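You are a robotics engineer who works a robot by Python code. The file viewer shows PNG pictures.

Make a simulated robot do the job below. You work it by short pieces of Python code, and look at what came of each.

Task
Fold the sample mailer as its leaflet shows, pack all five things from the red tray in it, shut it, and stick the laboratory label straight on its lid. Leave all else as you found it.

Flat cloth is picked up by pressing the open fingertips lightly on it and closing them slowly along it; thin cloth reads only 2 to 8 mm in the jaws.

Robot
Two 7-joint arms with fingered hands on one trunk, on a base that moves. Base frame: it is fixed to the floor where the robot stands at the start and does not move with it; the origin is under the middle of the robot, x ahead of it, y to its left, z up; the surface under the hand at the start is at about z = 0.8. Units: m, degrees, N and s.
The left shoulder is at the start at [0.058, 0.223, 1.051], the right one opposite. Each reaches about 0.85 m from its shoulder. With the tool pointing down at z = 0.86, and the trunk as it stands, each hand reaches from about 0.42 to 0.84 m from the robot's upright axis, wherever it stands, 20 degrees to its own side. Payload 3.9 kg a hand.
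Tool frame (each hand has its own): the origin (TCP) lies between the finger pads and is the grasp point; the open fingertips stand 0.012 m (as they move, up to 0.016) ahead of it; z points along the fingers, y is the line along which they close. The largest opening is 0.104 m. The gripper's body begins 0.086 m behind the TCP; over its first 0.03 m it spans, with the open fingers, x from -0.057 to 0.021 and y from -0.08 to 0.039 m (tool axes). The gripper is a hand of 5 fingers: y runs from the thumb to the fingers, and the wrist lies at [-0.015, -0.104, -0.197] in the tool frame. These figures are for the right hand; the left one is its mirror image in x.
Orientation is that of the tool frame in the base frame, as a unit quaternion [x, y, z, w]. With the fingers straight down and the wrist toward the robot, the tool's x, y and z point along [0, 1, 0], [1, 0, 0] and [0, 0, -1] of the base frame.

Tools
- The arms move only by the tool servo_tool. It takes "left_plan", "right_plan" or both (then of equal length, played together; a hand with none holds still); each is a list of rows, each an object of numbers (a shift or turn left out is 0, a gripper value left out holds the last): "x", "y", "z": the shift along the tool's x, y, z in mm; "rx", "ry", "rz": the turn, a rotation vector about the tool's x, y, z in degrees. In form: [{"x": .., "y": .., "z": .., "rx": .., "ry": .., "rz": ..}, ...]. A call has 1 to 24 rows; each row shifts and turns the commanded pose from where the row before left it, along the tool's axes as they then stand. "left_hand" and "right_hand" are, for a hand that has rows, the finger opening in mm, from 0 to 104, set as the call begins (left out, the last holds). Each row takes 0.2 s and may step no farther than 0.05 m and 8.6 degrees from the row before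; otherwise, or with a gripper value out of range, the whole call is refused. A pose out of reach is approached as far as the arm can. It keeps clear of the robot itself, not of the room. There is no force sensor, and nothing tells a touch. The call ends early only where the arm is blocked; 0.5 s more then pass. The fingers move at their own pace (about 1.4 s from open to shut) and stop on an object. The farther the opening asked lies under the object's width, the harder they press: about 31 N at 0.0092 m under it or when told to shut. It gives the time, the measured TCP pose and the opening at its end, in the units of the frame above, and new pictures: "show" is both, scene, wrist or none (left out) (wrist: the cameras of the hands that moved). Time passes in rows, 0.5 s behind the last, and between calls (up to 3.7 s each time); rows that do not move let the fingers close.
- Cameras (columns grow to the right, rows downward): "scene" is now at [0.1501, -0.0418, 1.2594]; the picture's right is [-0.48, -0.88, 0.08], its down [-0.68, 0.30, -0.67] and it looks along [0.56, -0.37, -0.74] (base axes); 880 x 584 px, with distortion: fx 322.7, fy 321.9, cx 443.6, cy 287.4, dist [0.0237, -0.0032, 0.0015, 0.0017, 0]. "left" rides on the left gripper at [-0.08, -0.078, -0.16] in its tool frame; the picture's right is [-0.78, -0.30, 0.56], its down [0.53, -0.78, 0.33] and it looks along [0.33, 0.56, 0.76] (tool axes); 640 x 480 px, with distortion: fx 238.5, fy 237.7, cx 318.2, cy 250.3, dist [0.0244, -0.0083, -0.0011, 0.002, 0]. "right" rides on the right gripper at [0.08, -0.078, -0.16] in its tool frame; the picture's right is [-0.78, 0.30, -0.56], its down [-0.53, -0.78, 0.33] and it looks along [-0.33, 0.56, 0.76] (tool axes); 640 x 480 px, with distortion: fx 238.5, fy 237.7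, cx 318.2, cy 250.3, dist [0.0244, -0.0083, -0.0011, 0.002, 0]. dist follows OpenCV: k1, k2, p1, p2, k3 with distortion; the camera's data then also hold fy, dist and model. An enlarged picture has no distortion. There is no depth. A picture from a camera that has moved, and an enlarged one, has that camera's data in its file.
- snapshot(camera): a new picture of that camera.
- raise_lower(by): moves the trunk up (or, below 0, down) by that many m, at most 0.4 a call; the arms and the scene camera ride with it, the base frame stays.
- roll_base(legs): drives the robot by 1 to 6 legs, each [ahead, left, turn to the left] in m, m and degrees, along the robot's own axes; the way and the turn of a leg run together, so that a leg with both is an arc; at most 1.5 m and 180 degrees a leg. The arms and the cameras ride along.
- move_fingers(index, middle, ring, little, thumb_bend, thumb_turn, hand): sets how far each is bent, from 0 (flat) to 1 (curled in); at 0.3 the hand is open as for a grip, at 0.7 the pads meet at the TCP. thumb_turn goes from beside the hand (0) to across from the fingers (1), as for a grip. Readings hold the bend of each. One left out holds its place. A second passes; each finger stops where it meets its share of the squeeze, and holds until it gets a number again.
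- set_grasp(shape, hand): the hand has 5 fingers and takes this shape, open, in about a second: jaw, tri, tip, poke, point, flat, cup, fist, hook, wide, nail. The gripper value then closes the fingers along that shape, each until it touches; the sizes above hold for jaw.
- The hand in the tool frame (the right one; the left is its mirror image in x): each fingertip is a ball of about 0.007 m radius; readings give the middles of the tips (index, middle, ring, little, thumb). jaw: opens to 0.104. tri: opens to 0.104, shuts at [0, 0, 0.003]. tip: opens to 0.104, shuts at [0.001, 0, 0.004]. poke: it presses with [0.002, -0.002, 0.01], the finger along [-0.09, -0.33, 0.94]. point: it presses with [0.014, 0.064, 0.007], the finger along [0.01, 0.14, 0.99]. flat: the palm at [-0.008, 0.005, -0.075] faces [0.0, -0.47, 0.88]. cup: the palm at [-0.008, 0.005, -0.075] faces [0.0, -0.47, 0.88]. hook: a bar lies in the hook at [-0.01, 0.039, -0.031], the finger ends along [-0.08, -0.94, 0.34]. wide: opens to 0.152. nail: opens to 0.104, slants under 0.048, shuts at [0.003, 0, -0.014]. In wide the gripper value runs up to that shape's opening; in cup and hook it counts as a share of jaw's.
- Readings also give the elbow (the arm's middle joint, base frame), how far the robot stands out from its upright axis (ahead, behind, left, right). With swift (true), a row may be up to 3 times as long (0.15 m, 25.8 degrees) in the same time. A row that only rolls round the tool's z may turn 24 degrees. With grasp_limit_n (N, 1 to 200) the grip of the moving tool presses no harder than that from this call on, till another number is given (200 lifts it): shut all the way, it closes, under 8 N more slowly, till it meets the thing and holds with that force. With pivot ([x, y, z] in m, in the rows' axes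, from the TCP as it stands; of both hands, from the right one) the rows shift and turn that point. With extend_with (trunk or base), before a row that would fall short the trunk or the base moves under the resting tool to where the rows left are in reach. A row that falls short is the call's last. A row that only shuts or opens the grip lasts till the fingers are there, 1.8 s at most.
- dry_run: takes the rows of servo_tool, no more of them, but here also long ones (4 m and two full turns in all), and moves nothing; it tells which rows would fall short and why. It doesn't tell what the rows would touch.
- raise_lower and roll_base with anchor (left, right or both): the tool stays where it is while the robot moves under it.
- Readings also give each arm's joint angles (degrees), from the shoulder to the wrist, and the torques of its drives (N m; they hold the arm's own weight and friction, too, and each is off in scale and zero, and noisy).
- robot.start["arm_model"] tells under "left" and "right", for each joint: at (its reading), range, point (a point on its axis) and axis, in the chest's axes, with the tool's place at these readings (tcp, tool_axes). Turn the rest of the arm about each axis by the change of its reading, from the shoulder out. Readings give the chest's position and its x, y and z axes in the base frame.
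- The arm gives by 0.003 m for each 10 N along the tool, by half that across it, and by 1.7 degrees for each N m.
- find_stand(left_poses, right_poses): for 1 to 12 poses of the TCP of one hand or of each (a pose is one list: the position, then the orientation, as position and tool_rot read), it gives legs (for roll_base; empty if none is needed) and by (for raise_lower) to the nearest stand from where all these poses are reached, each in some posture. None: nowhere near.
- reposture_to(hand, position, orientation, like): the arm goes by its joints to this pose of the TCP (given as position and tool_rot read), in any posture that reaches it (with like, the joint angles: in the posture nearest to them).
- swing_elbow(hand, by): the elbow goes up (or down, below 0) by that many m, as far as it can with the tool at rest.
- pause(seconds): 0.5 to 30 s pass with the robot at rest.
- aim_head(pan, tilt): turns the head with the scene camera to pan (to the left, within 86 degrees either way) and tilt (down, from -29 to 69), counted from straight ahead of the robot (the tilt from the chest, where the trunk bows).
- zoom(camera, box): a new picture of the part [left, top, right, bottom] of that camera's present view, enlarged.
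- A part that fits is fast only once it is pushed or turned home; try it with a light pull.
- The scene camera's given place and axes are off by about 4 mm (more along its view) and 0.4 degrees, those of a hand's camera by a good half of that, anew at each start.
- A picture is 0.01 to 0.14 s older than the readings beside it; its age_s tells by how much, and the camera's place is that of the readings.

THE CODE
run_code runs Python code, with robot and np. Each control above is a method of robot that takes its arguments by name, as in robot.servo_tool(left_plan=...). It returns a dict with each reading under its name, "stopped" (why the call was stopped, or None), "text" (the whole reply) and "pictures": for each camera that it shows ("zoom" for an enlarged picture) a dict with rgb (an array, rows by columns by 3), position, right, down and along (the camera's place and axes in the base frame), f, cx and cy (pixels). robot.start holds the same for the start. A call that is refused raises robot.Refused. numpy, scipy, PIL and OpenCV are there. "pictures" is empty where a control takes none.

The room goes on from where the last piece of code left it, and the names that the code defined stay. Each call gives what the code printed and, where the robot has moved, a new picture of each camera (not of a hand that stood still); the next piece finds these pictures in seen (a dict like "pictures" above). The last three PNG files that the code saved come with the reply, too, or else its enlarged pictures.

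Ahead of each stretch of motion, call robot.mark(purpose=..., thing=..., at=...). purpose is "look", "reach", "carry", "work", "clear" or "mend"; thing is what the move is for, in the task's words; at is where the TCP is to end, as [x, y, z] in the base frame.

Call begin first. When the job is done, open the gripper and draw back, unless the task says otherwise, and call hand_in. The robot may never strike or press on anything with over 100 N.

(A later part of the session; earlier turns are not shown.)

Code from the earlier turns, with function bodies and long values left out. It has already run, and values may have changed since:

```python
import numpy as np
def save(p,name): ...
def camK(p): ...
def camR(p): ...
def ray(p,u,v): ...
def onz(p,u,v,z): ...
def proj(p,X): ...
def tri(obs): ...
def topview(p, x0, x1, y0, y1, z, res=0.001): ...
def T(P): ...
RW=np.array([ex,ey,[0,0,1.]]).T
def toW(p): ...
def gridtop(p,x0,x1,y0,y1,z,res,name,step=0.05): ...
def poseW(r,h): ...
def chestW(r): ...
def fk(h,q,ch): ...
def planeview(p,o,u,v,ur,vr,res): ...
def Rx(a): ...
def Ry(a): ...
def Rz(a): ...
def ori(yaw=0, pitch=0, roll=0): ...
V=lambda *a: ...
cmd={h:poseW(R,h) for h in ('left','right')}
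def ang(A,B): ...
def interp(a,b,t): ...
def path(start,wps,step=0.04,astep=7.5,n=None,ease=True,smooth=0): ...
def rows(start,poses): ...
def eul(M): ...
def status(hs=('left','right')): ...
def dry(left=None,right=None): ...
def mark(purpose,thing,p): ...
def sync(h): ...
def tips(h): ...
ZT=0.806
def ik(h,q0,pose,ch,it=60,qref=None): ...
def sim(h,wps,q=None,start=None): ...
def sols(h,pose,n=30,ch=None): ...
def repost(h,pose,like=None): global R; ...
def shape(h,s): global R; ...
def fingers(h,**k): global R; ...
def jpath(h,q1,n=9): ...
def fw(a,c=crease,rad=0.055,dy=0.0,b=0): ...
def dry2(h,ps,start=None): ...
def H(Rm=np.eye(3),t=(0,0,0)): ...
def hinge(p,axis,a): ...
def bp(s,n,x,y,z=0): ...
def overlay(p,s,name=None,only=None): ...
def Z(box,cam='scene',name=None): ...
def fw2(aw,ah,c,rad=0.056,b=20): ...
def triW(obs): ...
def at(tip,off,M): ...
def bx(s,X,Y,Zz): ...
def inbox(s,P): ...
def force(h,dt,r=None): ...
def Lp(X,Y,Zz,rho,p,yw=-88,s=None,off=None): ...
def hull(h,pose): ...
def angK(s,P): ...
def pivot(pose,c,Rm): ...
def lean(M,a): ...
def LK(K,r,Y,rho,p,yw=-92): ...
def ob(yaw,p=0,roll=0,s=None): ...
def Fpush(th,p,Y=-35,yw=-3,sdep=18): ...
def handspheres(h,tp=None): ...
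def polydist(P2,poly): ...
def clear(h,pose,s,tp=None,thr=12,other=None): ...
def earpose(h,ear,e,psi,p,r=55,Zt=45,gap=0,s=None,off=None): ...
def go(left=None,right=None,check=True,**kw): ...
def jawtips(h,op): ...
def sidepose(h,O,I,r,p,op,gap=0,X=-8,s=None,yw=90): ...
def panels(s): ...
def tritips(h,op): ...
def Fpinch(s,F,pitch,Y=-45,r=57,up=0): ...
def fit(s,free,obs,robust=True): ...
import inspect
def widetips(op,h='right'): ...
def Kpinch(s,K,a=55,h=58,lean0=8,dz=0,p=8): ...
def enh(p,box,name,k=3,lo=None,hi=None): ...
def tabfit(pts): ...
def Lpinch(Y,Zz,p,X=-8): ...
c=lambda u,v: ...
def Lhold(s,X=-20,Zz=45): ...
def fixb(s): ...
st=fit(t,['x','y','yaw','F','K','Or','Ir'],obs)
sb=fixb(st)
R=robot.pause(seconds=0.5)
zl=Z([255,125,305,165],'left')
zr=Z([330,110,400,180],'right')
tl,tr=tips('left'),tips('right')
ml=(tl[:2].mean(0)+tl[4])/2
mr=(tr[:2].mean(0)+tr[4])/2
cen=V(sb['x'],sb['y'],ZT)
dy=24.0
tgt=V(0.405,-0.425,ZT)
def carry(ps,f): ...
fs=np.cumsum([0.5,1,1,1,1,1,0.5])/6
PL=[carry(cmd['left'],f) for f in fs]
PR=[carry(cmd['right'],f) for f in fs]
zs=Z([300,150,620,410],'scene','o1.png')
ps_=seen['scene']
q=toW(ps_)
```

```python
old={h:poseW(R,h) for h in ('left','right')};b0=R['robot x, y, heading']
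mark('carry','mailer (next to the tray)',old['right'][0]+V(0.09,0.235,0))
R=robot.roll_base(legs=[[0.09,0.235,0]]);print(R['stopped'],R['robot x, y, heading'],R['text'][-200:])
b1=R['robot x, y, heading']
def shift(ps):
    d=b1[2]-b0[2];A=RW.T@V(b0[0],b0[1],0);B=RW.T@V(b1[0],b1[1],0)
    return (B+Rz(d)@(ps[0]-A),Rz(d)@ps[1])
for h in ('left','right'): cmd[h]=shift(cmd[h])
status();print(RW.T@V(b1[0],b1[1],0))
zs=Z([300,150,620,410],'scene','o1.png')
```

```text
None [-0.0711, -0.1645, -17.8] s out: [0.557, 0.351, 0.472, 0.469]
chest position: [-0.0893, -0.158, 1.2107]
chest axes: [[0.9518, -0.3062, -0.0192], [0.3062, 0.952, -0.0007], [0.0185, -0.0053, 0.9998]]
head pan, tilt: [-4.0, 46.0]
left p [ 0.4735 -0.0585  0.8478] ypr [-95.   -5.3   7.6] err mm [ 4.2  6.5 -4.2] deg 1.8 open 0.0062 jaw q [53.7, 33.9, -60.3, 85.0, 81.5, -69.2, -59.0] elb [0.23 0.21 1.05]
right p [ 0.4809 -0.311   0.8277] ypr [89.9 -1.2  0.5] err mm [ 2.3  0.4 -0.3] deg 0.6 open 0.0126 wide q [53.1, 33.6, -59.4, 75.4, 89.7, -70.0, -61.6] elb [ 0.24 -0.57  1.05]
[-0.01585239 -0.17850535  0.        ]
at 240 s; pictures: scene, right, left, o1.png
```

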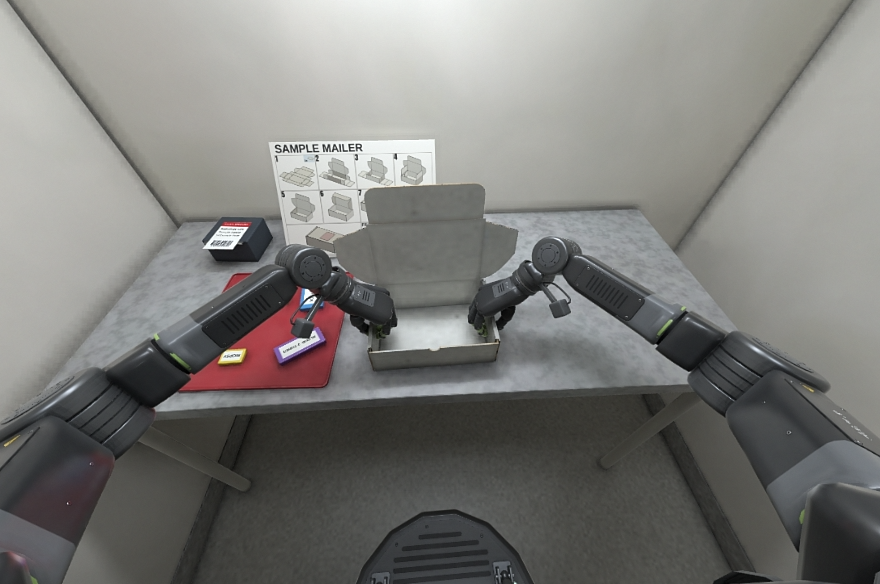

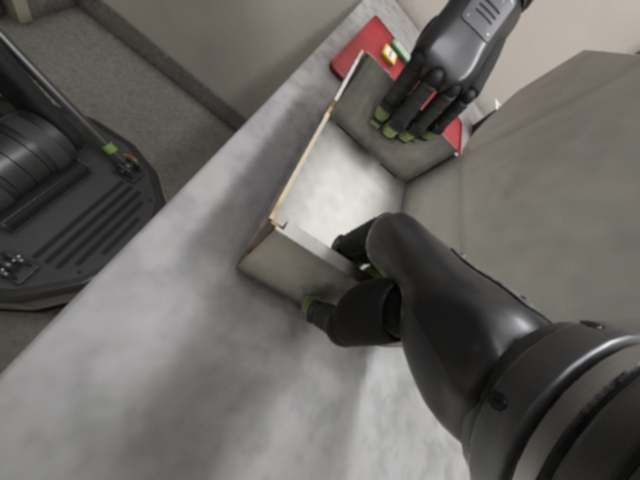

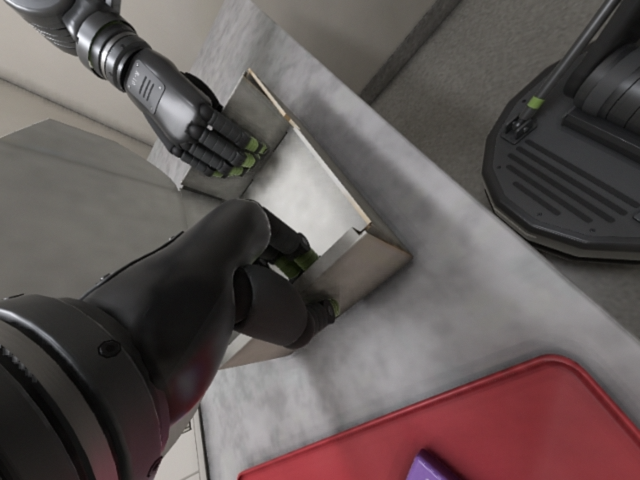

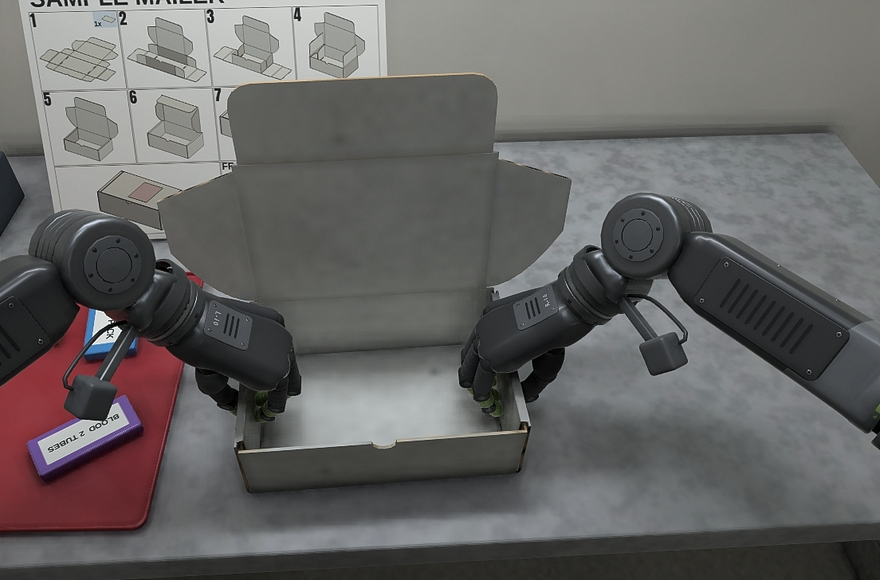

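```python
for h in cmd: cmd[h]=(cmd[h][0]+V(0.0059,0.001,0),cmd[h][1])
obs=[(zs,'F',-162.5,125,238,452),(zs,'F',-162.5,-125,525,433),(zs,'F',-82.5,125,251,491),(zs,'F',-82.5,-125,517,472),
(zs,'L',322.5,117.5,231,166),(zs,'L',322.5,-117.5,498,152),(zs,'fr',292.7,-188.7,571,179),(zs,'fl',292.7,188.7,157,202)]
t=dict(st);t.update(x=0.495,y=-0.185,yaw=0,Or=90,Ir=180,eFr=90,eKr=90,eFl=90,eKl=90,dl=0)
st=fit(t,['x','y','yaw','F','K'],obs);sb=fixb(st)
print(inbox(sb,tips('left'))[[0,1,4]],inbox(sb,tips('right'))[[0,1,4]])
def tabzoom(cam,m,X,name,w=26):
    p=robot.snapshot(camera=cam)['pictures'][cam];u,v=proj(toW(p),bx(sb,X,m*121,1))[0]
    z=Z([u-w*4/3,v-w,u+w*4/3,v+w],cam);enh(z,[0,0,640,480],name,1);return z
z1=tabzoom('right',1,43,'o1.png');z2=tabzoom('left',-1,-43,'o2.png')
```

```text
{'x': 0.4996, 'y': -0.1839, 'z': 0.8055, 'yaw': 1.3, 'pit': 0, 'F': 85.1, 'K': 86.0, 'L': 0, 'Ol': 89.1, 'Or': 90, 'rol': 0, 'eKl': 90, 'fl': 0, 'eFr': 90, 'eKr': 90, 'eFl': 90, 'Il': 180, 'dl': 0, 'Ir': 180} res [[-1, 1], [1, -1], [1, 1], [-3, 0], [0, 0], [0, 2], [1, -1], [-1, -3]]
[[-27.3 116.2  37. ]
 [-13.1 114.8  40.8]
 [-21.6 135.4  40.8]] [[ -27.  -116.7   18.7]
 [ -10.2 -116.8   19.2]
 [ -21.4 -137.7   19.6]]
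at 240 s; pictures: o1.png, o2.png
```

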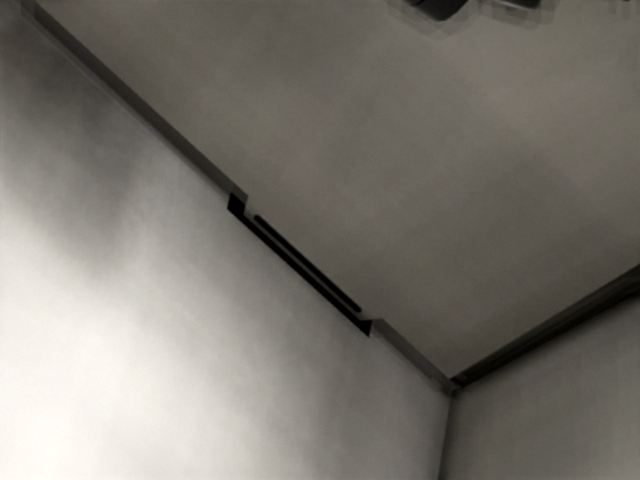

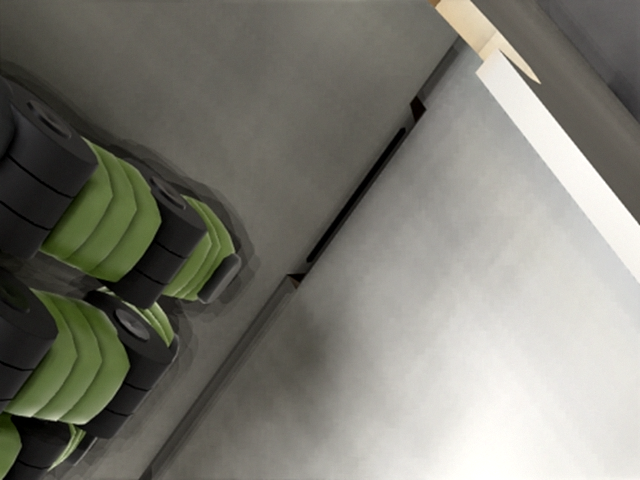

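```python
errs={'left':V(-0.0017,0.0040,-0.0040),'right':V(-0.002,0,0)}
def Wp(h,X,Y,Zz,p):
    m=1 if h=='left' else -1
    return (bx(sb,X,m*Y,Zz)-errs[h],Rz(sb['yaw'])@ori(-m*90,p))
l1,l2,l3=Wp('left',-16,125,27,6),Wp('left',-13,125,16,21),Wp('left',-13,125,-7,22)
r2,r3=Wp('right',-17,125,16,21),Wp('right',-17,125,-5,22)
mark('work','top strips of both side walls',l2[0])
PL=[cmd['left']]+path(cmd['left'],[l1,l2],n=5)+path(l2,[l3],n=3,ease=False)
PR=[cmd['right']]+path(cmd['right'],[r2],n=5)+path(r2,[r3],n=3,ease=False)
go(left=PL,right=PR,grasp_limit_n=6)
print(inbox(sb,tips('left'))[[0,1,4]],inbox(sb,tips('right'))[[0,1,4]])
z1=tabzoom('right',1,43,'o1.png');z2=tabzoom('left',-1,43,'o2.png')
```

```text
left p [ 0.4865 -0.0582  0.8253] ypr [-88.9  22.9   3. ] err mm [ 1.   0.  22.3] deg 3.2 open 0.0116 jaw q [43.5, 29.5, -44.9, 62.8, 107.4, -69.3, -87.1] elb [0.21 0.19 1.01]
right p [ 0.4831 -0.3054  0.8231] ypr [92.2 21.3 -1.1] err mm [-4.3 -1.2 22.1] deg 1.5 open 0.0147 wide q [45.7, 30.1, -47.2, 60.3, 108.5, -72.5, -87.7] elb [ 0.22 -0.55  1.02]
[[-16.3 113.9  18.9]
 [  0.4 113.6  19.8]
 [-10.  136.2  10.9]] [[ -24.9 -108.3   22. ]
 [  -8.3 -110.9   20.2]
 [ -20.  -134.8   10.2]]
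at 242 s; pictures: scene, right, left, o1.png, o2.png
```

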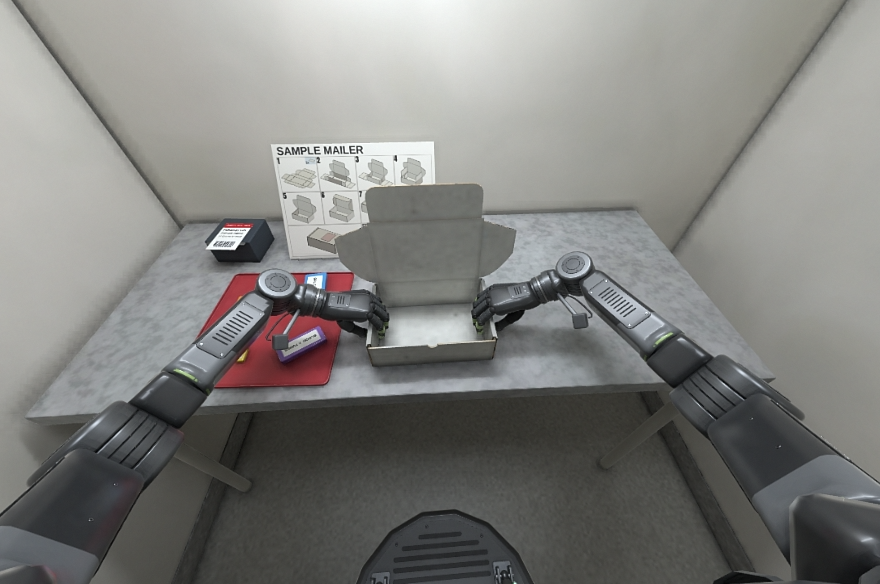

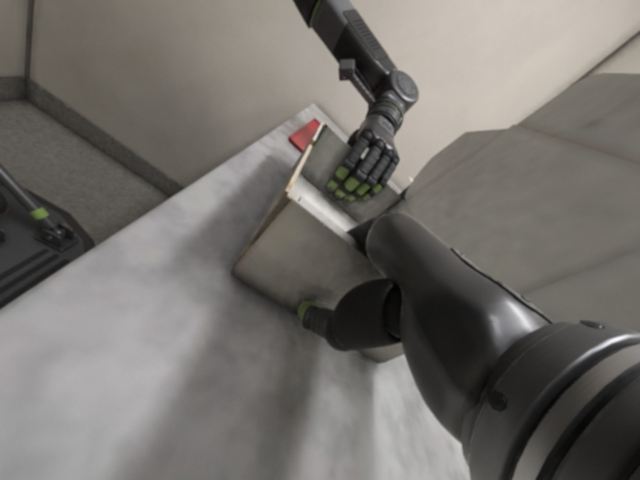

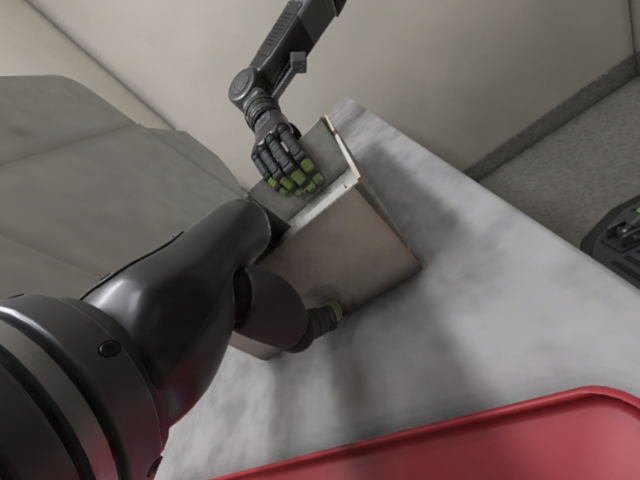

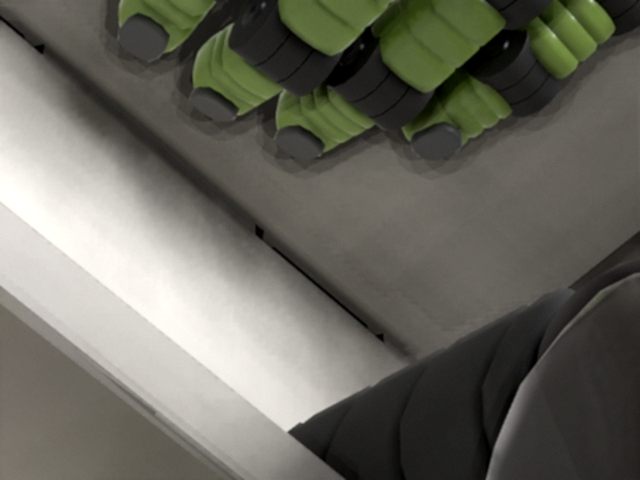

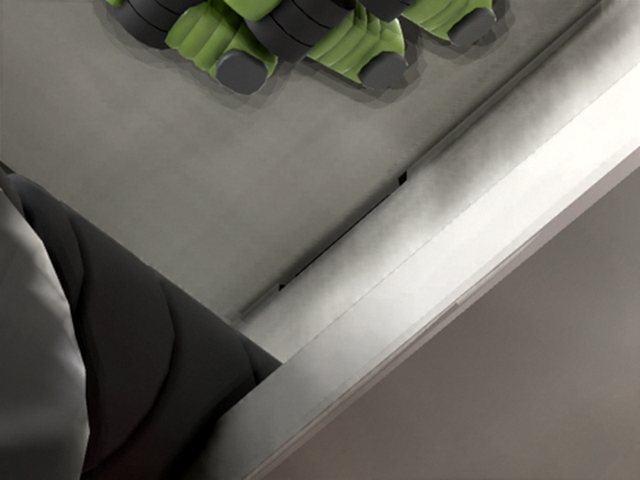

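```python
def flappose(h,phi,r,op=100,s=None,xl=256,psi=20,roll=45,gap=0,wedge=45):
    s=s or sb;n='l' if h=='left' else 'r';m=1 if h=='left' else -1
    t=dict(s);t['f'+n]=phi;A=panels(t)['f'+n][0]
    if phi<wedge:   # edge rests on the finger's side, r = distance of the tip beyond the edge
        e=(A@V(xl,m*188.7,0,1))[:3]/1000;w=np.radians(wedge)
        d=Rz(s['yaw'])@V(np.sin(w),-m*np.cos(w),0);nn=Rz(s['yaw'])@V(np.cos(w),m*np.sin(w),0)
        c=e+d*r/1000+nn*(8.2+gap)/1000
    else: c=(A@V(xl,m*(188.7-r),-(8.2+gap),1))[:3]/1000
    M=Rz(s['yaw'])@ori(m*psi,0,-m*roll)
    return at(c,jawtips(h,op)[0],M),t
def flapstroke(h,end=101):
    return [flappose(h,0,14,gap=16),flappose(h,0,14),flappose(h,15,16),flappose(h,30,19),flappose(h,46,22),flappose(h,65,24),flappose(h,85,26),flappose(h,end,27)]
sb.update(K=86,fl=0,fr=0)
FS=flapstroke('right')
for ps,t in FS: print(t['fr'],inbox(sb,ps[0]+jawtips('right',100)@ps[1].T)[[0,4]].tolist(),clear('right',ps,t,jawtips('right',100),thr=10,other=poseW(R,'left')))
p0=cmd['right'];u1=(p0[0]+V(0,0,0.048),p0[1]);u2=(bx(sb,-25,-150,112),ob(78,16,0,s=sb));u3=(bx(sb,5,-225,160),ob(25,5,25,s=sb))
u4=(FS[0][0][0]+Rz(sb['yaw'])@V(-0.004,-0.042,0.004),ob(-12,0,42,s=sb))
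for ps in path(u1,[u2,u3,u4,FS[0][0]],step=0.035,smooth=1): print(inbox(sb,ps[0]),clear('right',ps,sb,jawtips('right',100),thr=12))
sim('right',[u1,u2,u3,u4]+[f[0] for f in FS])
```

```text
0 [[121.6, -195.9, 172.6], [12.8, -161.6, 169.0]] 
0 [[110.3, -184.6, 172.6], [1.5, -150.3, 169.0]] fr:idx -1
15 [[93.3, -180.8, 173.9], [-15.5, -146.4, 170.3]] fr:idx -1
30 [[78.3, -171.5, 175.1], [-30.5, -137.2, 171.5]] fr:idx -1
46 [[65.0, -157.6, 174.6], [-43.8, -123.2, 171.1]] fr:idx -1
65 [[55.4, -144.9, 175.3], [-53.4, -110.5, 171.8]] fr:idx 0
85 [[50.4, -129.6, 175.7], [-58.4, -95.3, 172.1]] fr:idx 0
101 [[49.8, -117.1, 175.7], [-59.1, -82.8, 172.2]] fr:idx 0
[[ -18.  -132.4   63.4]] 
[[ -21.3 -142.1   88.8]] 
[[ -22.4 -152.5  109.5]] 
[[ -20.1 -162.2  119.8]] 
[[ -16.4 -171.5  125.7]] 
[[ -12.7 -180.8  131.7]] 
[[  -9.  -190.1  137.7]] 
[[  -5.2 -199.4  143.6]] 
[[  -1.5 -208.7  149.6]] 
[[   2.6 -217.4  155.3]] 
[[   8.9 -223.2  160.1]] 
[[  18.2 -225.   163.4]] 
[[  28.8 -225.   166.2]] 
[[  39.3 -224.9  168.9]] 
[[  49.9 -224.9  171.6]] 
[[  58.9 -218.1  173.1]] 
[[  64.1 -200.8  172.4]] 
[[  66.2 -182.9  170.8]] 
[ 0.487 -0.304  0.849] [91.3 22.   0. ] q [ 47  31 -47  62 109 -73 -84] err 0 0 elb [ 0.22 -0.56  1.02] wr [ 0.51 -0.47  0.99]
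[ 0.478 -0.329  0.918] [79.3 16.   0. ] q [ 48  43 -47  85 102 -65 -58] err 0 0 elb [ 0.19 -0.61  1.05] wr [ 0.46 -0.48  1.08]
[ 0.51  -0.404  0.966] [26.3  5.  25. ] q [ 51  54 -48  90  90 -56   4] err 0 0 elb [ 0.16 -0.66  1.09] wr [ 0.44 -0.54  1.13]
[ 0.567 -0.402  0.981] [-10.7   0.   42. ] q [ 49  53 -47  92  69 -44  53] err 0 0 elb [ 0.17 -0.65  1.08] wr [ 0.44 -0.52  1.12]
[ 0.57  -0.36   0.977] [-18.7   0.   45. ] q [ 47  48 -48  98  49 -46  76] err 0 0 elb [ 0.17 -0.64  1.06] wr [ 0.42 -0.47  1.11]
[ 0.558 -0.349  0.977] [-18.7   0.   45. ] q [ 46  48 -47 101  46 -47  80] err 0 0 elb [ 0.17 -0.64  1.06] wr [ 0.41 -0.46  1.11]
[ 0.541 -0.346  0.978] [-18.7   0.   45. ] q [ 44  50 -47 105  44 -48  83] err 0 0 elb [ 0.16 -0.64  1.06] wr [ 0.39 -0.45  1.11]
[ 0.526 -0.337  0.979] [-18.7   0.   45. ] q [ 42  50 -46 109  42 -50  86] err 0 0 elb [ 0.16 -0.64  1.06] wr [ 0.38 -0.45  1.11]
[ 0.512 -0.323  0.979] [-18.7   0.   45. ] q [ 41  50 -46 112  38 -52  89] err 0 0 elb [ 0.15 -0.64  1.05] wr [ 0.37 -0.43  1.11]
[ 0.503 -0.311  0.98 ] [-18.7   0.   45. ] q [ 40  49 -46 115  36 -54  91] err 0 0 elb [ 0.15 -0.64  1.05] wr [ 0.36 -0.42  1.11]
[ 0.497 -0.296  0.98 ] [-18.7   0.   45. ] q [ 40  47 -47 116  33 -56  93] err 0 0 elb [ 0.16 -0.63  1.04] wr [ 0.35 -0.4   1.11]
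[ 0.496 -0.283  0.98 ] [-18.7   0.   45. ] q [ 41  45 -48 116  32 -58  94] err 0 0 elb [ 0.17 -0.62  1.04] wr [ 0.35 -0.39  1.11]
at 242 s; pictures: none, as the robot has not moved
```

```python
A_=[u1]+path(u1,[u2,u3,u4,FS[0][0]],step=0.04,astep=8.3,smooth=1,ease=False)
B_=path(FS[0][0],[f[0] for f in FS[1:]],step=0.018)
print(len(A_),len(B_))
mark('reach','right lid flap',FS[0][0][0])
go(right=A_,rh=100,grasp_limit_n=30,quiet=True)
mark('work','right lid flap',FS[-1][0][0])
go(right=B_)
zs=Z([300,150,620,410],'scene','o1.png')
z2=tabzoom('left',-1,43,'o2.png')
```

```text
16 8
right p [ 0.4915 -0.2818  0.9811] ypr [-19.   -0.7  44.7] err mm [-4.9  1.3  1.2] deg 0.7 open 0.0968 wide q [40.8, 45.6, -47.5, 118.8, 31.4, -59.7, 94.9] elb [ 0.17 -0.63  1.03]
at 248 s; pictures: scene, right, left, o1.png, o2.png
```

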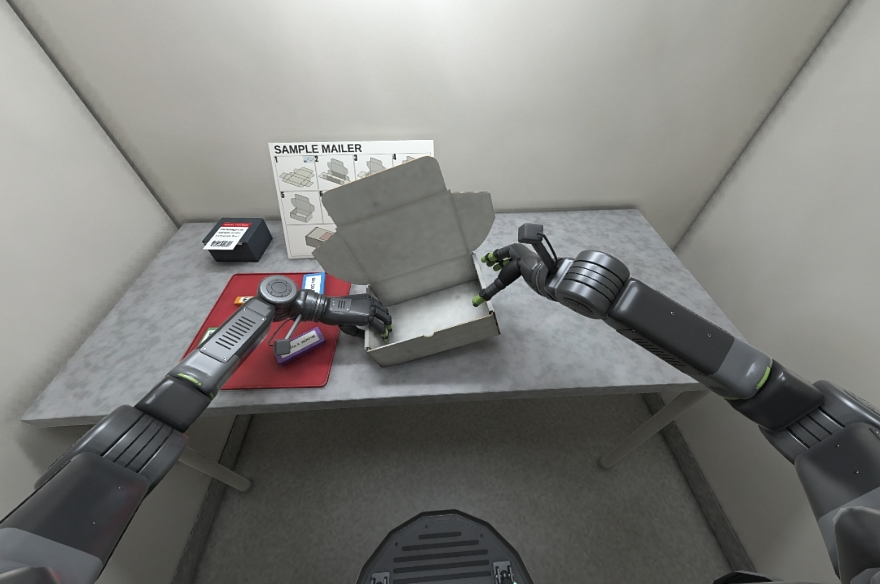

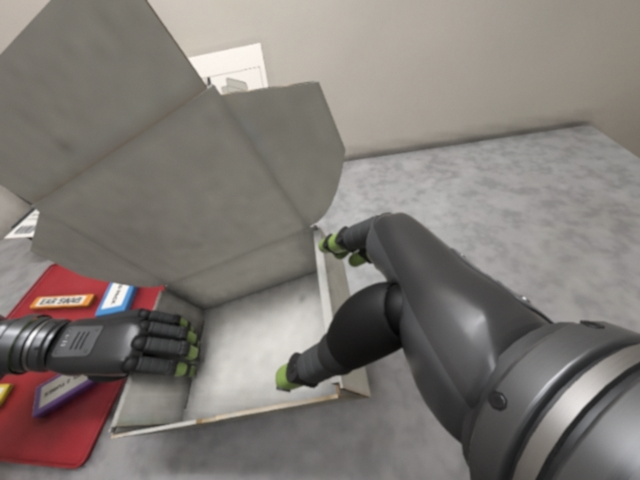

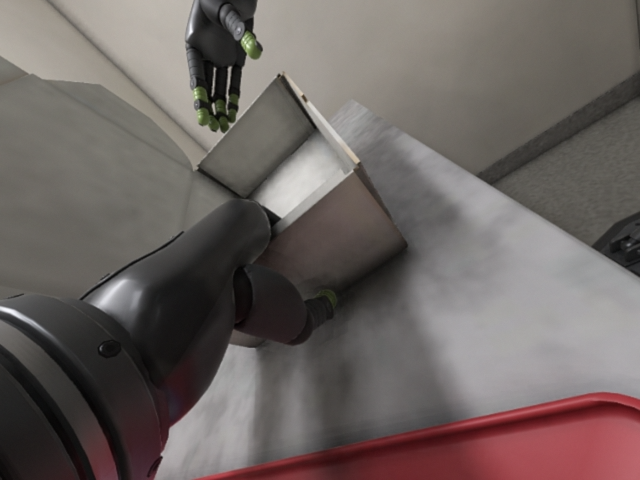

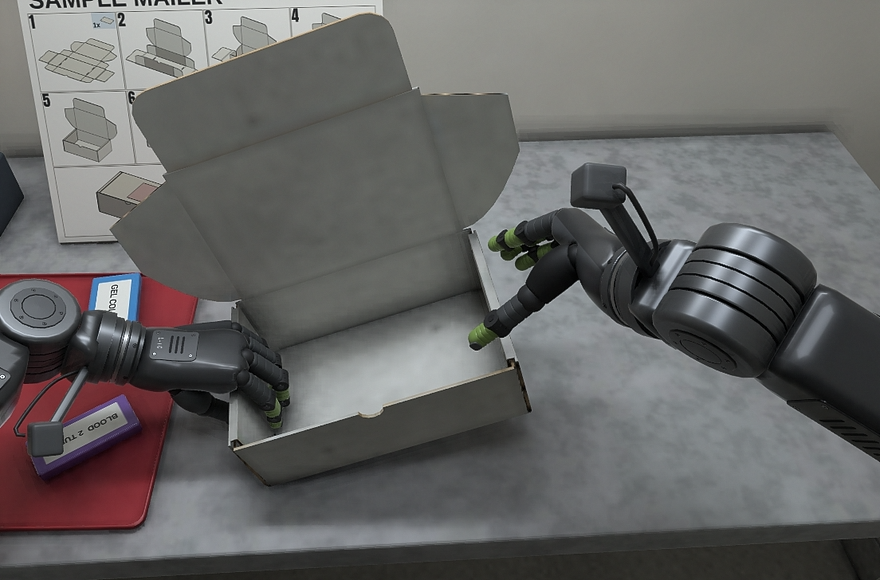

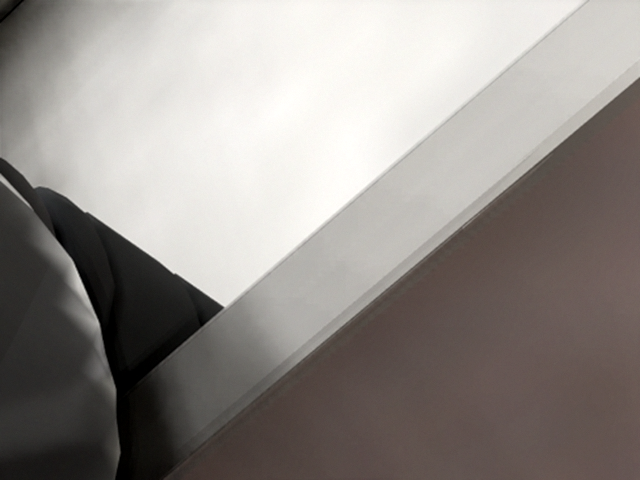

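```python
obs=[(zs,'F',-162.5,125,235,450),(zs,'F',-162.5,-125,514,366),(zs,'F',-82.5,125,269,485),(zs,'F',-82.5,-125,527,411),
(zs,'L',322.5,117.5,163,173),(zs,'L',322.5,-117.5,419,88),(zs,'fr',292.7,-188.7,508,94),(zs,'fl',292.7,188.7,110,229),(zs,'K',162.5,125,236,302),(zs,'K',162.5,-125,471,230)]
t=dict(st);t.update(rol=-12,z=0.83,fr=0,fl=0,L=0)
s1=fit(t,['x','y','z','yaw','rol','F','K','L','fr'],obs)
overlay(zs,s1,'o1.png');status()
A=panels(fixb(s1))['base'][0];print(np.round((np.linalg.inv(A)@np.c_[tips('left')*1000,np.ones(5)].T).T[:,:3],1));print(np.round((np.linalg.inv(A)@np.c_[tips('right')*1000,np.ones(5)].T).T[:,:3],1))
```

```text
{'x': 0.5114, 'y': -0.1935, 'z': 0.8407, 'yaw': 5.0, 'pit': 0, 'F': 85.9, 'K': 87.1, 'L': -2.1, 'Ol': 89.1, 'Or': 90, 'rol': -16.0, 'eKl': 90, 'fl': 0, 'eFr': 90, 'eKr': 90, 'eFl': 90, 'Il': 180, 'dl': 0, 'Ir': 180, 'fr': 3.2} res [[-1, -1], [0, 1], [3, 0], [0, 0], [1, 2], [0, 0], [0, 0], [-1, -4], [0, 1], [-1, -1]]
left p [ 0.4867 -0.0631  0.8139] ypr [-88.4  24.7   1.1] err mm [ 1.2 -4.8 10.9] deg 2.9 open 0.011 jaw q [42.3, 28.7, -44.2, 61.1, 108.9, -69.5, -88.3] elb [0.2  0.19 1.  ]
right p [ 0.4915 -0.2818  0.9811] ypr [-19.   -0.7  44.7] err mm [-4.9  1.3  1.2] deg 0.7 open 0.0968 wide q [40.8, 45.6, -47.5, 118.8, 31.4, -59.7, 94.9] elb [ 0.17 -0.63  1.03]
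[[-20.8 116.6   6.8]
 [ -3.7 116.7   6.9]
 [ 12.9 116.1   9.9]
 [ 27.6 114.8  23.2]
 [-13.5 136.2   8.3]]
[[  24.4 -141.5  105.9]
 [  23.2 -149.5   91.3]
 [  17.4 -160.    80. ]
 [   5.1 -182.1   76. ]
 [ -81.3 -103.   115.8]]
at 248 s; pictures: o1.png
```

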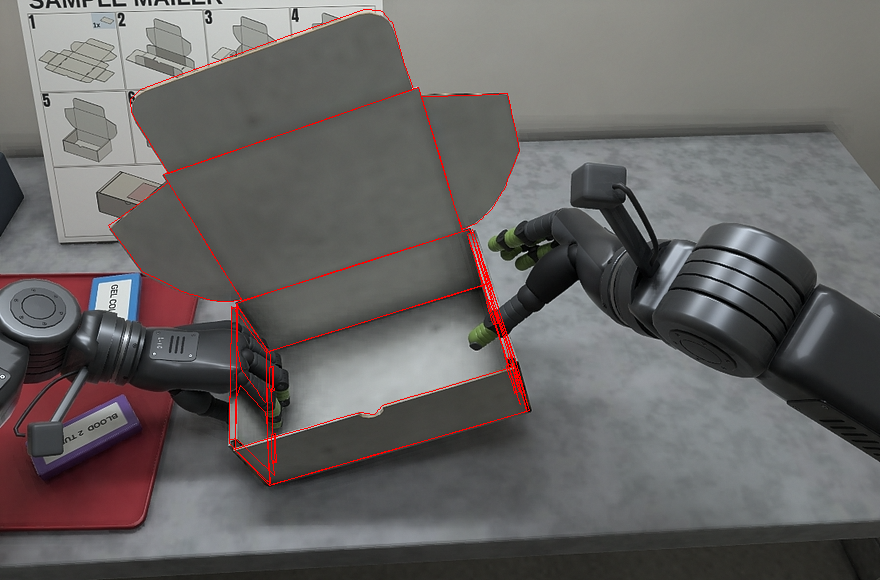

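```python
l0=cmd['left'];lA=(l0[0]+V(0,0,0.016),l0[1]);lB=Wp('left',-13,124,22,3)
mark('mend','mailer (let it settle flat)',lB[0])
rA=(bx(sb,-5,-175,176),FS[-1][0][1]);rB=(bx(sb,25,-228,176),FS[-1][0][1])
go(left=[lA]+path(lA,[lB],n=5),right=path(cmd['right'],[rA,rB],n=6,smooth=1),quiet=True)
lC=Wp('left',-13,122,100,0);lD=Wp('left',-15,62,96,-3);lE=Wp('left',-15,50,16,-3)
u4=(FS[0][0][0]+Rz(sb['yaw'])@V(0.004,-0.045,0.002),FS[0][0][1])
PL=[lB]+path(lB,[lC,lD,lE],step=0.04,smooth=1)
go(left=PL,right=path(cmd['right'],[u4],n=len(PL)),lh=26,grasp_limit_n=30)
zs=Z([300,150,620,410],'scene','o1.png')
```

```text
STOPPED stopped in row 8 (left hand): the arm was blocked; the commanded pose is now the measured one
left p [ 0.4954 -0.1217  0.8856] ypr [-87.6  -3.7   0.2] err mm [10.2 11.5 59.6] deg 1.4 open 0.0419 jaw q [60.8, 24.2, -61.4, 77.1, 83.0, -73.1, -46.4] elb [0.27 0.17 1.06]
right p [ 0.5681 -0.4033  0.9757] ypr [-19.2  -1.1  44.7] err mm [-6.9  1.8 -3.1] deg 0.9 open 0.0968 wide q [46.1, 55.6, -47.1, 99.2, 56.7, -42.6, 71.8] elb [ 0.16 -0.66  1.08]
Traceback (most recent call last):
  File "code162", line 9, in <module>
    go(left=PL,right=path(cmd['right'],[u4],n=len(PL)),lh=26,grasp_limit_n=30)
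    ~~^^^^^^^^^^^^^^^^^^^^^^^^^^^^^^^^^^^^^^^^^^^^^^^^^^^^^^^^^^^^^^^^^^^^^^^^
  File "code67", line 14, in go
    r=_go(left=left,right=right,**kw)
  File "code14", line 62, in go
    raise RuntimeError('stopped')
RuntimeError: stopped
at 253 s; pictures: scene, right, left
```

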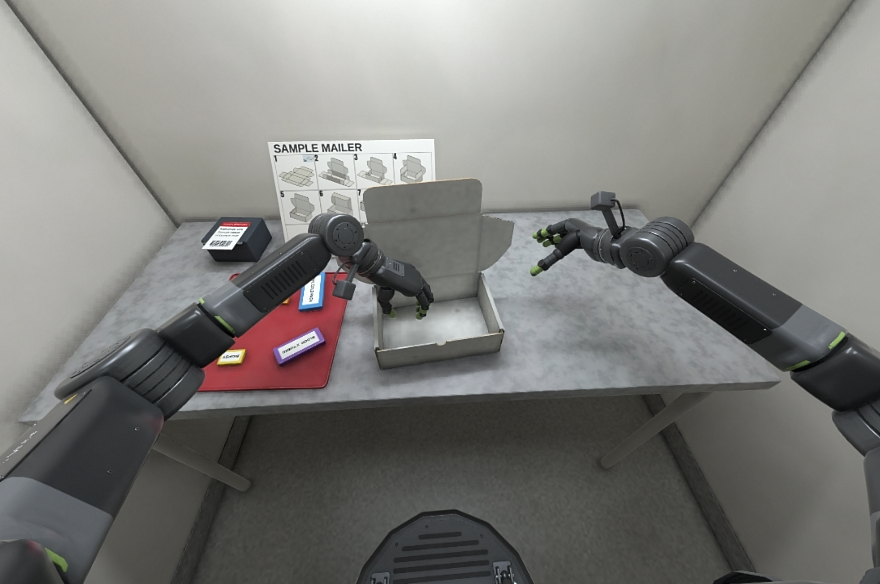

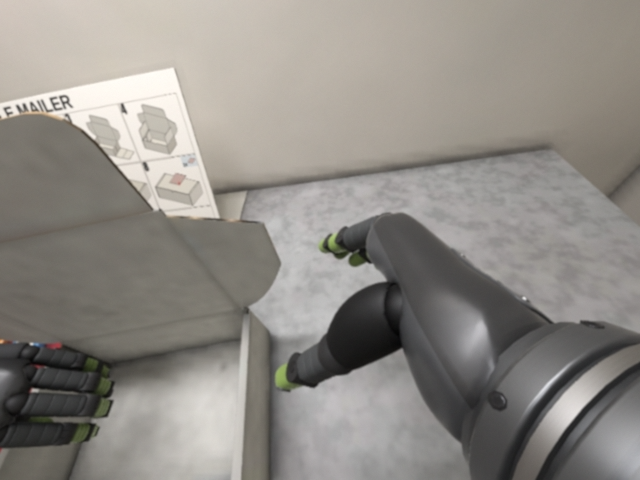

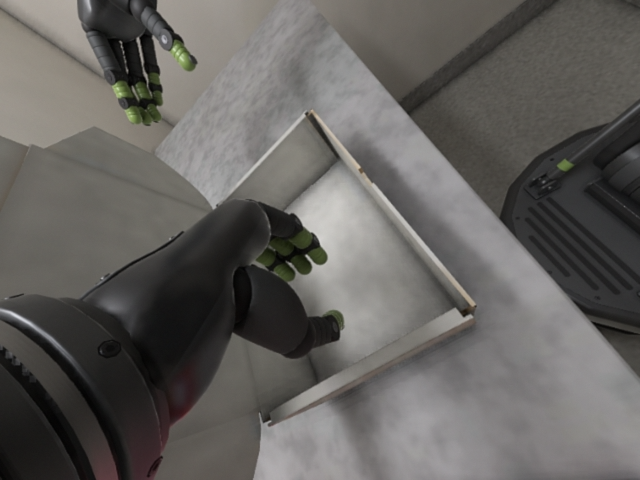

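```python
print(R['text'][-700:] if False else R['stopped'],R['left_bend'],R['left_fingertips'])
sync('left');sync('right')
zs=Z([300,150,620,410],'scene','o1.png')
zl=Z([330,240,490,360],'left','o2.png')
```

```text
stopped in row 8 (left hand): the arm was blocked; the commanded pose is now the measured one [0.52, 0.51, 0.51, 0.51, 0.57, 1.0] [[-0.0068, 0.0315, 0.0022], [0.0114, 0.0323, 0.0039], [0.027, 0.0328, 0.0005], [0.0426, 0.0345, -0.0118], [0.0005, -0.022, 0.0019]]
at 253 s; pictures: o1.png, o2.png
```

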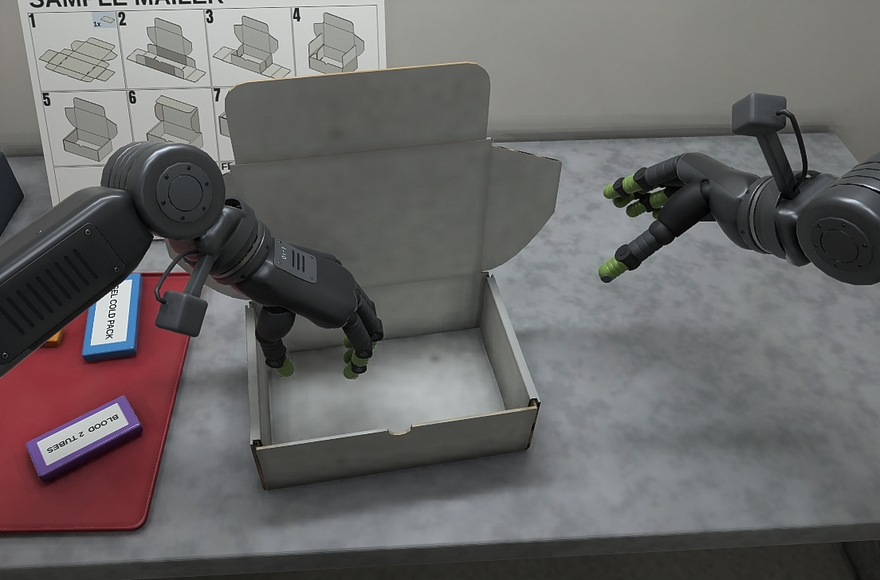

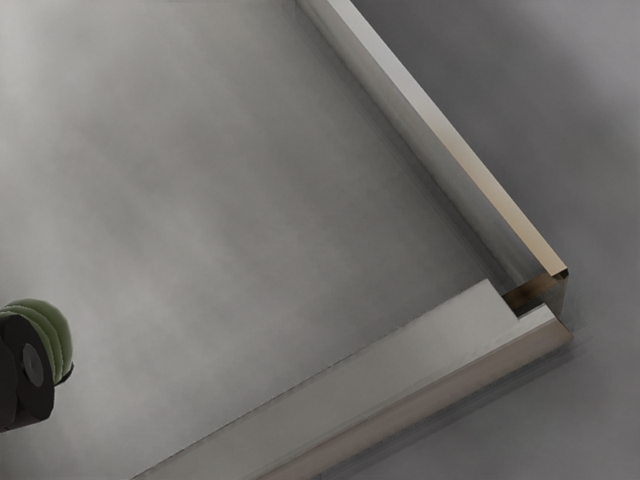

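```python
obs=[(zs,'F',-162.5,125,256,448),(zs,'F',-162.5,-125,537,407),(zs,'F',-82.5,125,267,488),(zs,'F',-82.5,-125,525,448),
(zs,'L',322.5,-117.5,492,138),(zs,'fr',292.7,-188.7,561,161),(zs,'K',162.5,-125,491,272),(zs,'base',81.5,-120,478,327)]
t=dict(st);t.update(rol=0,z=0.8055,fr=3,fl=0,L=0)
st=fit(t,['x','y','yaw','F','K','L','fr'],obs);sb=fixb(st)
overlay(zs,st,'o1.png');print(inbox(sb,tips('left')),inbox(sb,tips('right'))[[0,4]])
print('old target in new box',inbox(sb,lE[0]),clear('left',lE,sb,jawtips('left',40),thr=25))
lE=(bx(sb,-15,18,8),Rz(sb['yaw'])@ori(-90,-3));print(clear('left',lE,sb,jawtips('left',26),thr=30))
FS=flapstroke('right')
for ps,t in FS: print(t['fr'],clear('right',ps,t,jawtips('right',100),thr=10,other=lE))
sim('left',[lE])
```

```text
{'x': 0.5132, 'y': -0.1918, 'z': 0.8055, 'yaw': 6.4, 'pit': 0, 'F': 85.5, 'K': 87.2, 'L': -2.0, 'Ol': 89.1, 'Or': 90, 'rol': 0, 'eKl': 90, 'fl': 0, 'eFr': 90, 'eKr': 90, 'eFl': 90, 'Il': 180, 'dl': 0, 'Ir': 180, 'fr': 1.7} res [[0, 0], [0, 0], [2, 0], [-1, 1], [-1, 0], [2, -1], [-3, 1], [1, -1]]
[[-19.4  35.9  75.3]
 [ -1.3  34.   73.6]
 [ 14.2  32.2  77.1]
 [ 29.6  28.6  89.3]
 [ -8.4  88.7  79.1]] [[  82.4 -238.2  169.8]
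 [ -22.3 -195.9  169.3]]
old target in new box [[-21.9  56.3  20. ]] base:mid 7, table:mid 9
base:mid -4, table:mid -2
0 
0 fr:idx -1
15 fr:idx -1
30 fr:idx -1
46 fr:idx -1
65 fr:idx 0
85 fr:idx 0
101 fr:idx 0
[ 0.496 -0.171  0.814] [-83.6  -3.    0. ] q [ 56  16 -64  68  78 -64 -46] err 0 0 elb [0.27 0.12 1.03] wr [ 0.5  -0.08  1.02]
at 253 s; pictures: o1.png
```

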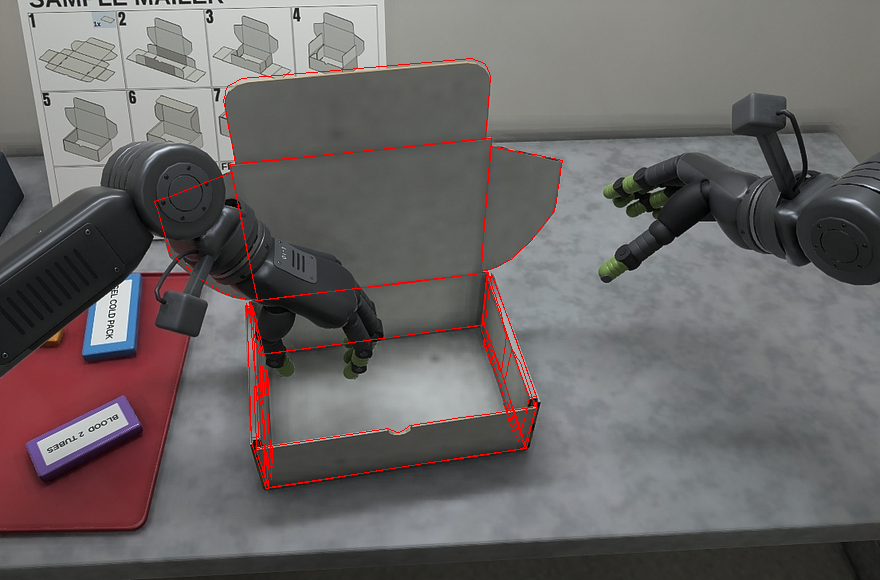

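```python
lE0=(bx(sb,-15,22,22),lE[1]);lE=(bx(sb,-15,22,3),lE[1])
mark('reach','floor of the mailer (hold it still)',lE[0])
PL=path(cmd['left'],[lE0],step=0.02)+path(lE0,[lE],n=2,ease=False)
FS=flapstroke('right')
go(left=PL,right=path(cmd['right'],[FS[0][0]],n=len(PL)),lh=20)
print(inbox(sb,tips('left')),inbox(sb,tips('right'))[[0,4]])
zs=Z([300,150,620,410],'scene','o1.png')
z2=tabzoom('left',-1,-43,'o2.png',w=30)
```

```text
left p [ 0.4917 -0.1695  0.8152] ypr [-84.   -1.9   0.7] err mm [-4.2 -2.9  6.2] deg 1.4 open 0.0211 jaw q [54.8, 17.2, -63.3, 69.4, 77.3, -63.2, -46.6] elb [0.26 0.13 1.03]
right p [ 0.5932 -0.3622  0.9775] ypr [-13.5   0.1  45.1] err mm [-5.8 -0.9  0.7] deg 0.1 open 0.0968 wide q [50.9, 47.4, -49.3, 91.4, 59.9, -43.0, 63.9] elb [ 0.19 -0.63  1.07]
[[-24.6   3.9   4.7]
 [ -8.5   2.4   5.1]
 [  7.5   1.    8.8]
 [ 22.7  -0.4  20.9]
 [-19.3  37.4   6.9]] [[ 113.3 -195.5  172.5]
 [   5.3 -162.4  170.3]]
at 255 s; pictures: scene, right, left, o1.png, o2.png
```

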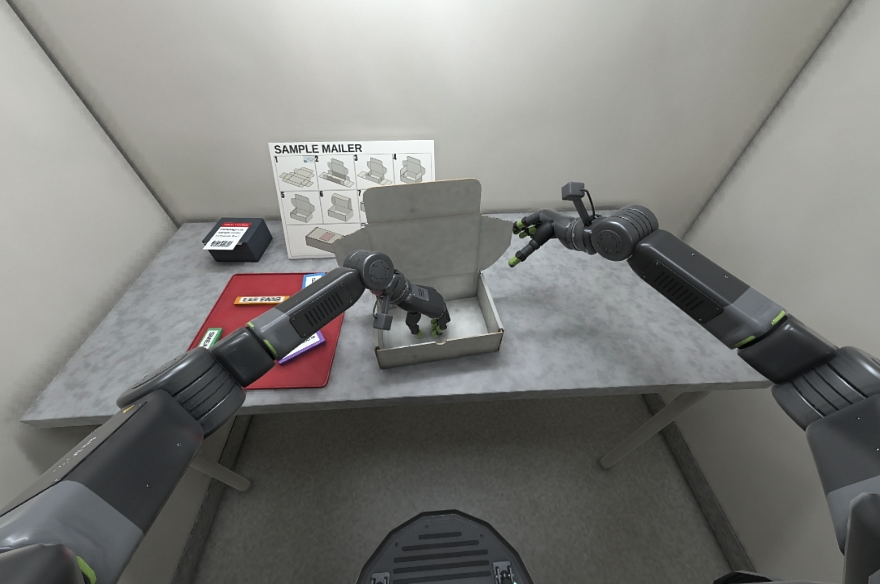

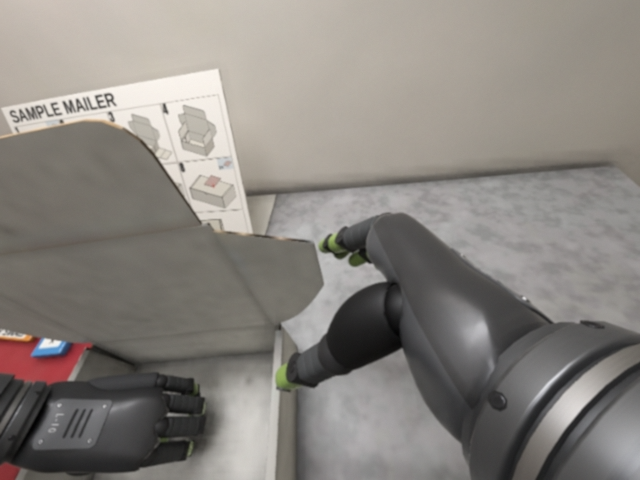

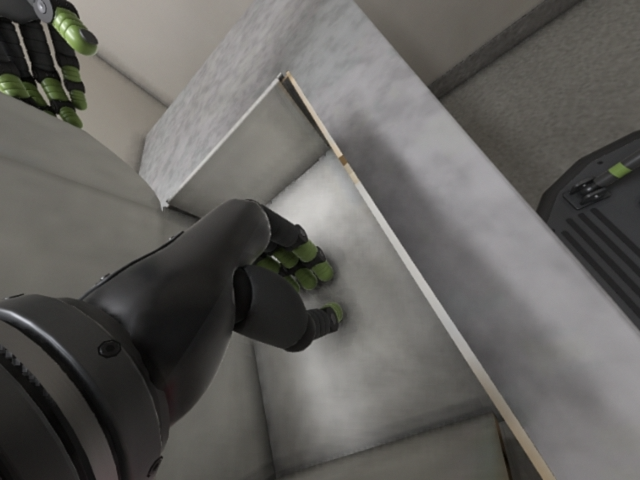

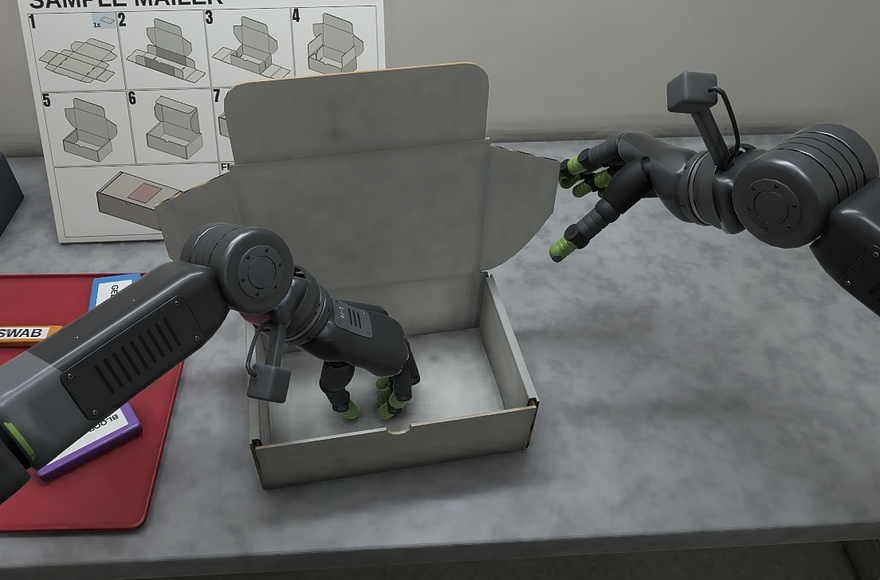

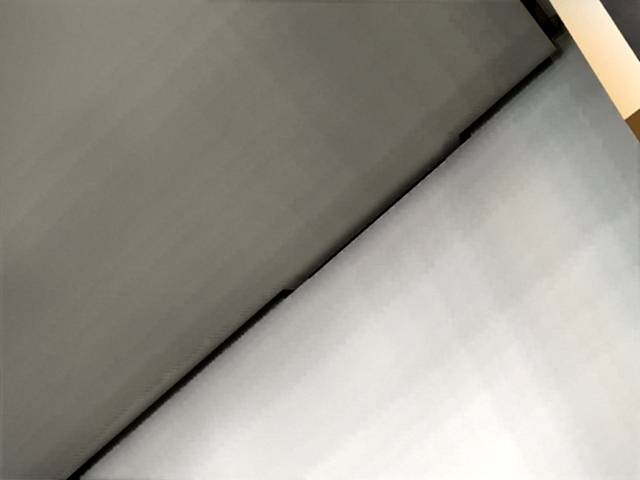

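```python
bias=V(0.005,0.001,0)
B_=path(cmd['right'],[(f[0][0]+bias,f[0][1]) for f in FS[1:]],step=0.018)
mark('work','right lid flap',B_[-1][0])
go(right=B_)
print(inbox(sb,tips('right'))[[0,4]])
zs=Z([300,150,620,410],'scene','o1.png')
```

```text
right p [ 0.5184 -0.2918  0.9823] ypr [-13.9   0.2  45. ] err mm [-5.4 -1.9  1.7] deg 0.4 open 0.0971 wide q [44.3, 47.0, -48.9, 111.6, 40.3, -51.7, 85.8] elb [ 0.18 -0.63  1.05]
[[  50.  -118.8  179.2]
 [ -61.   -83.6  175. ]]
at 257 s; pictures: scene, right, o1.png
```

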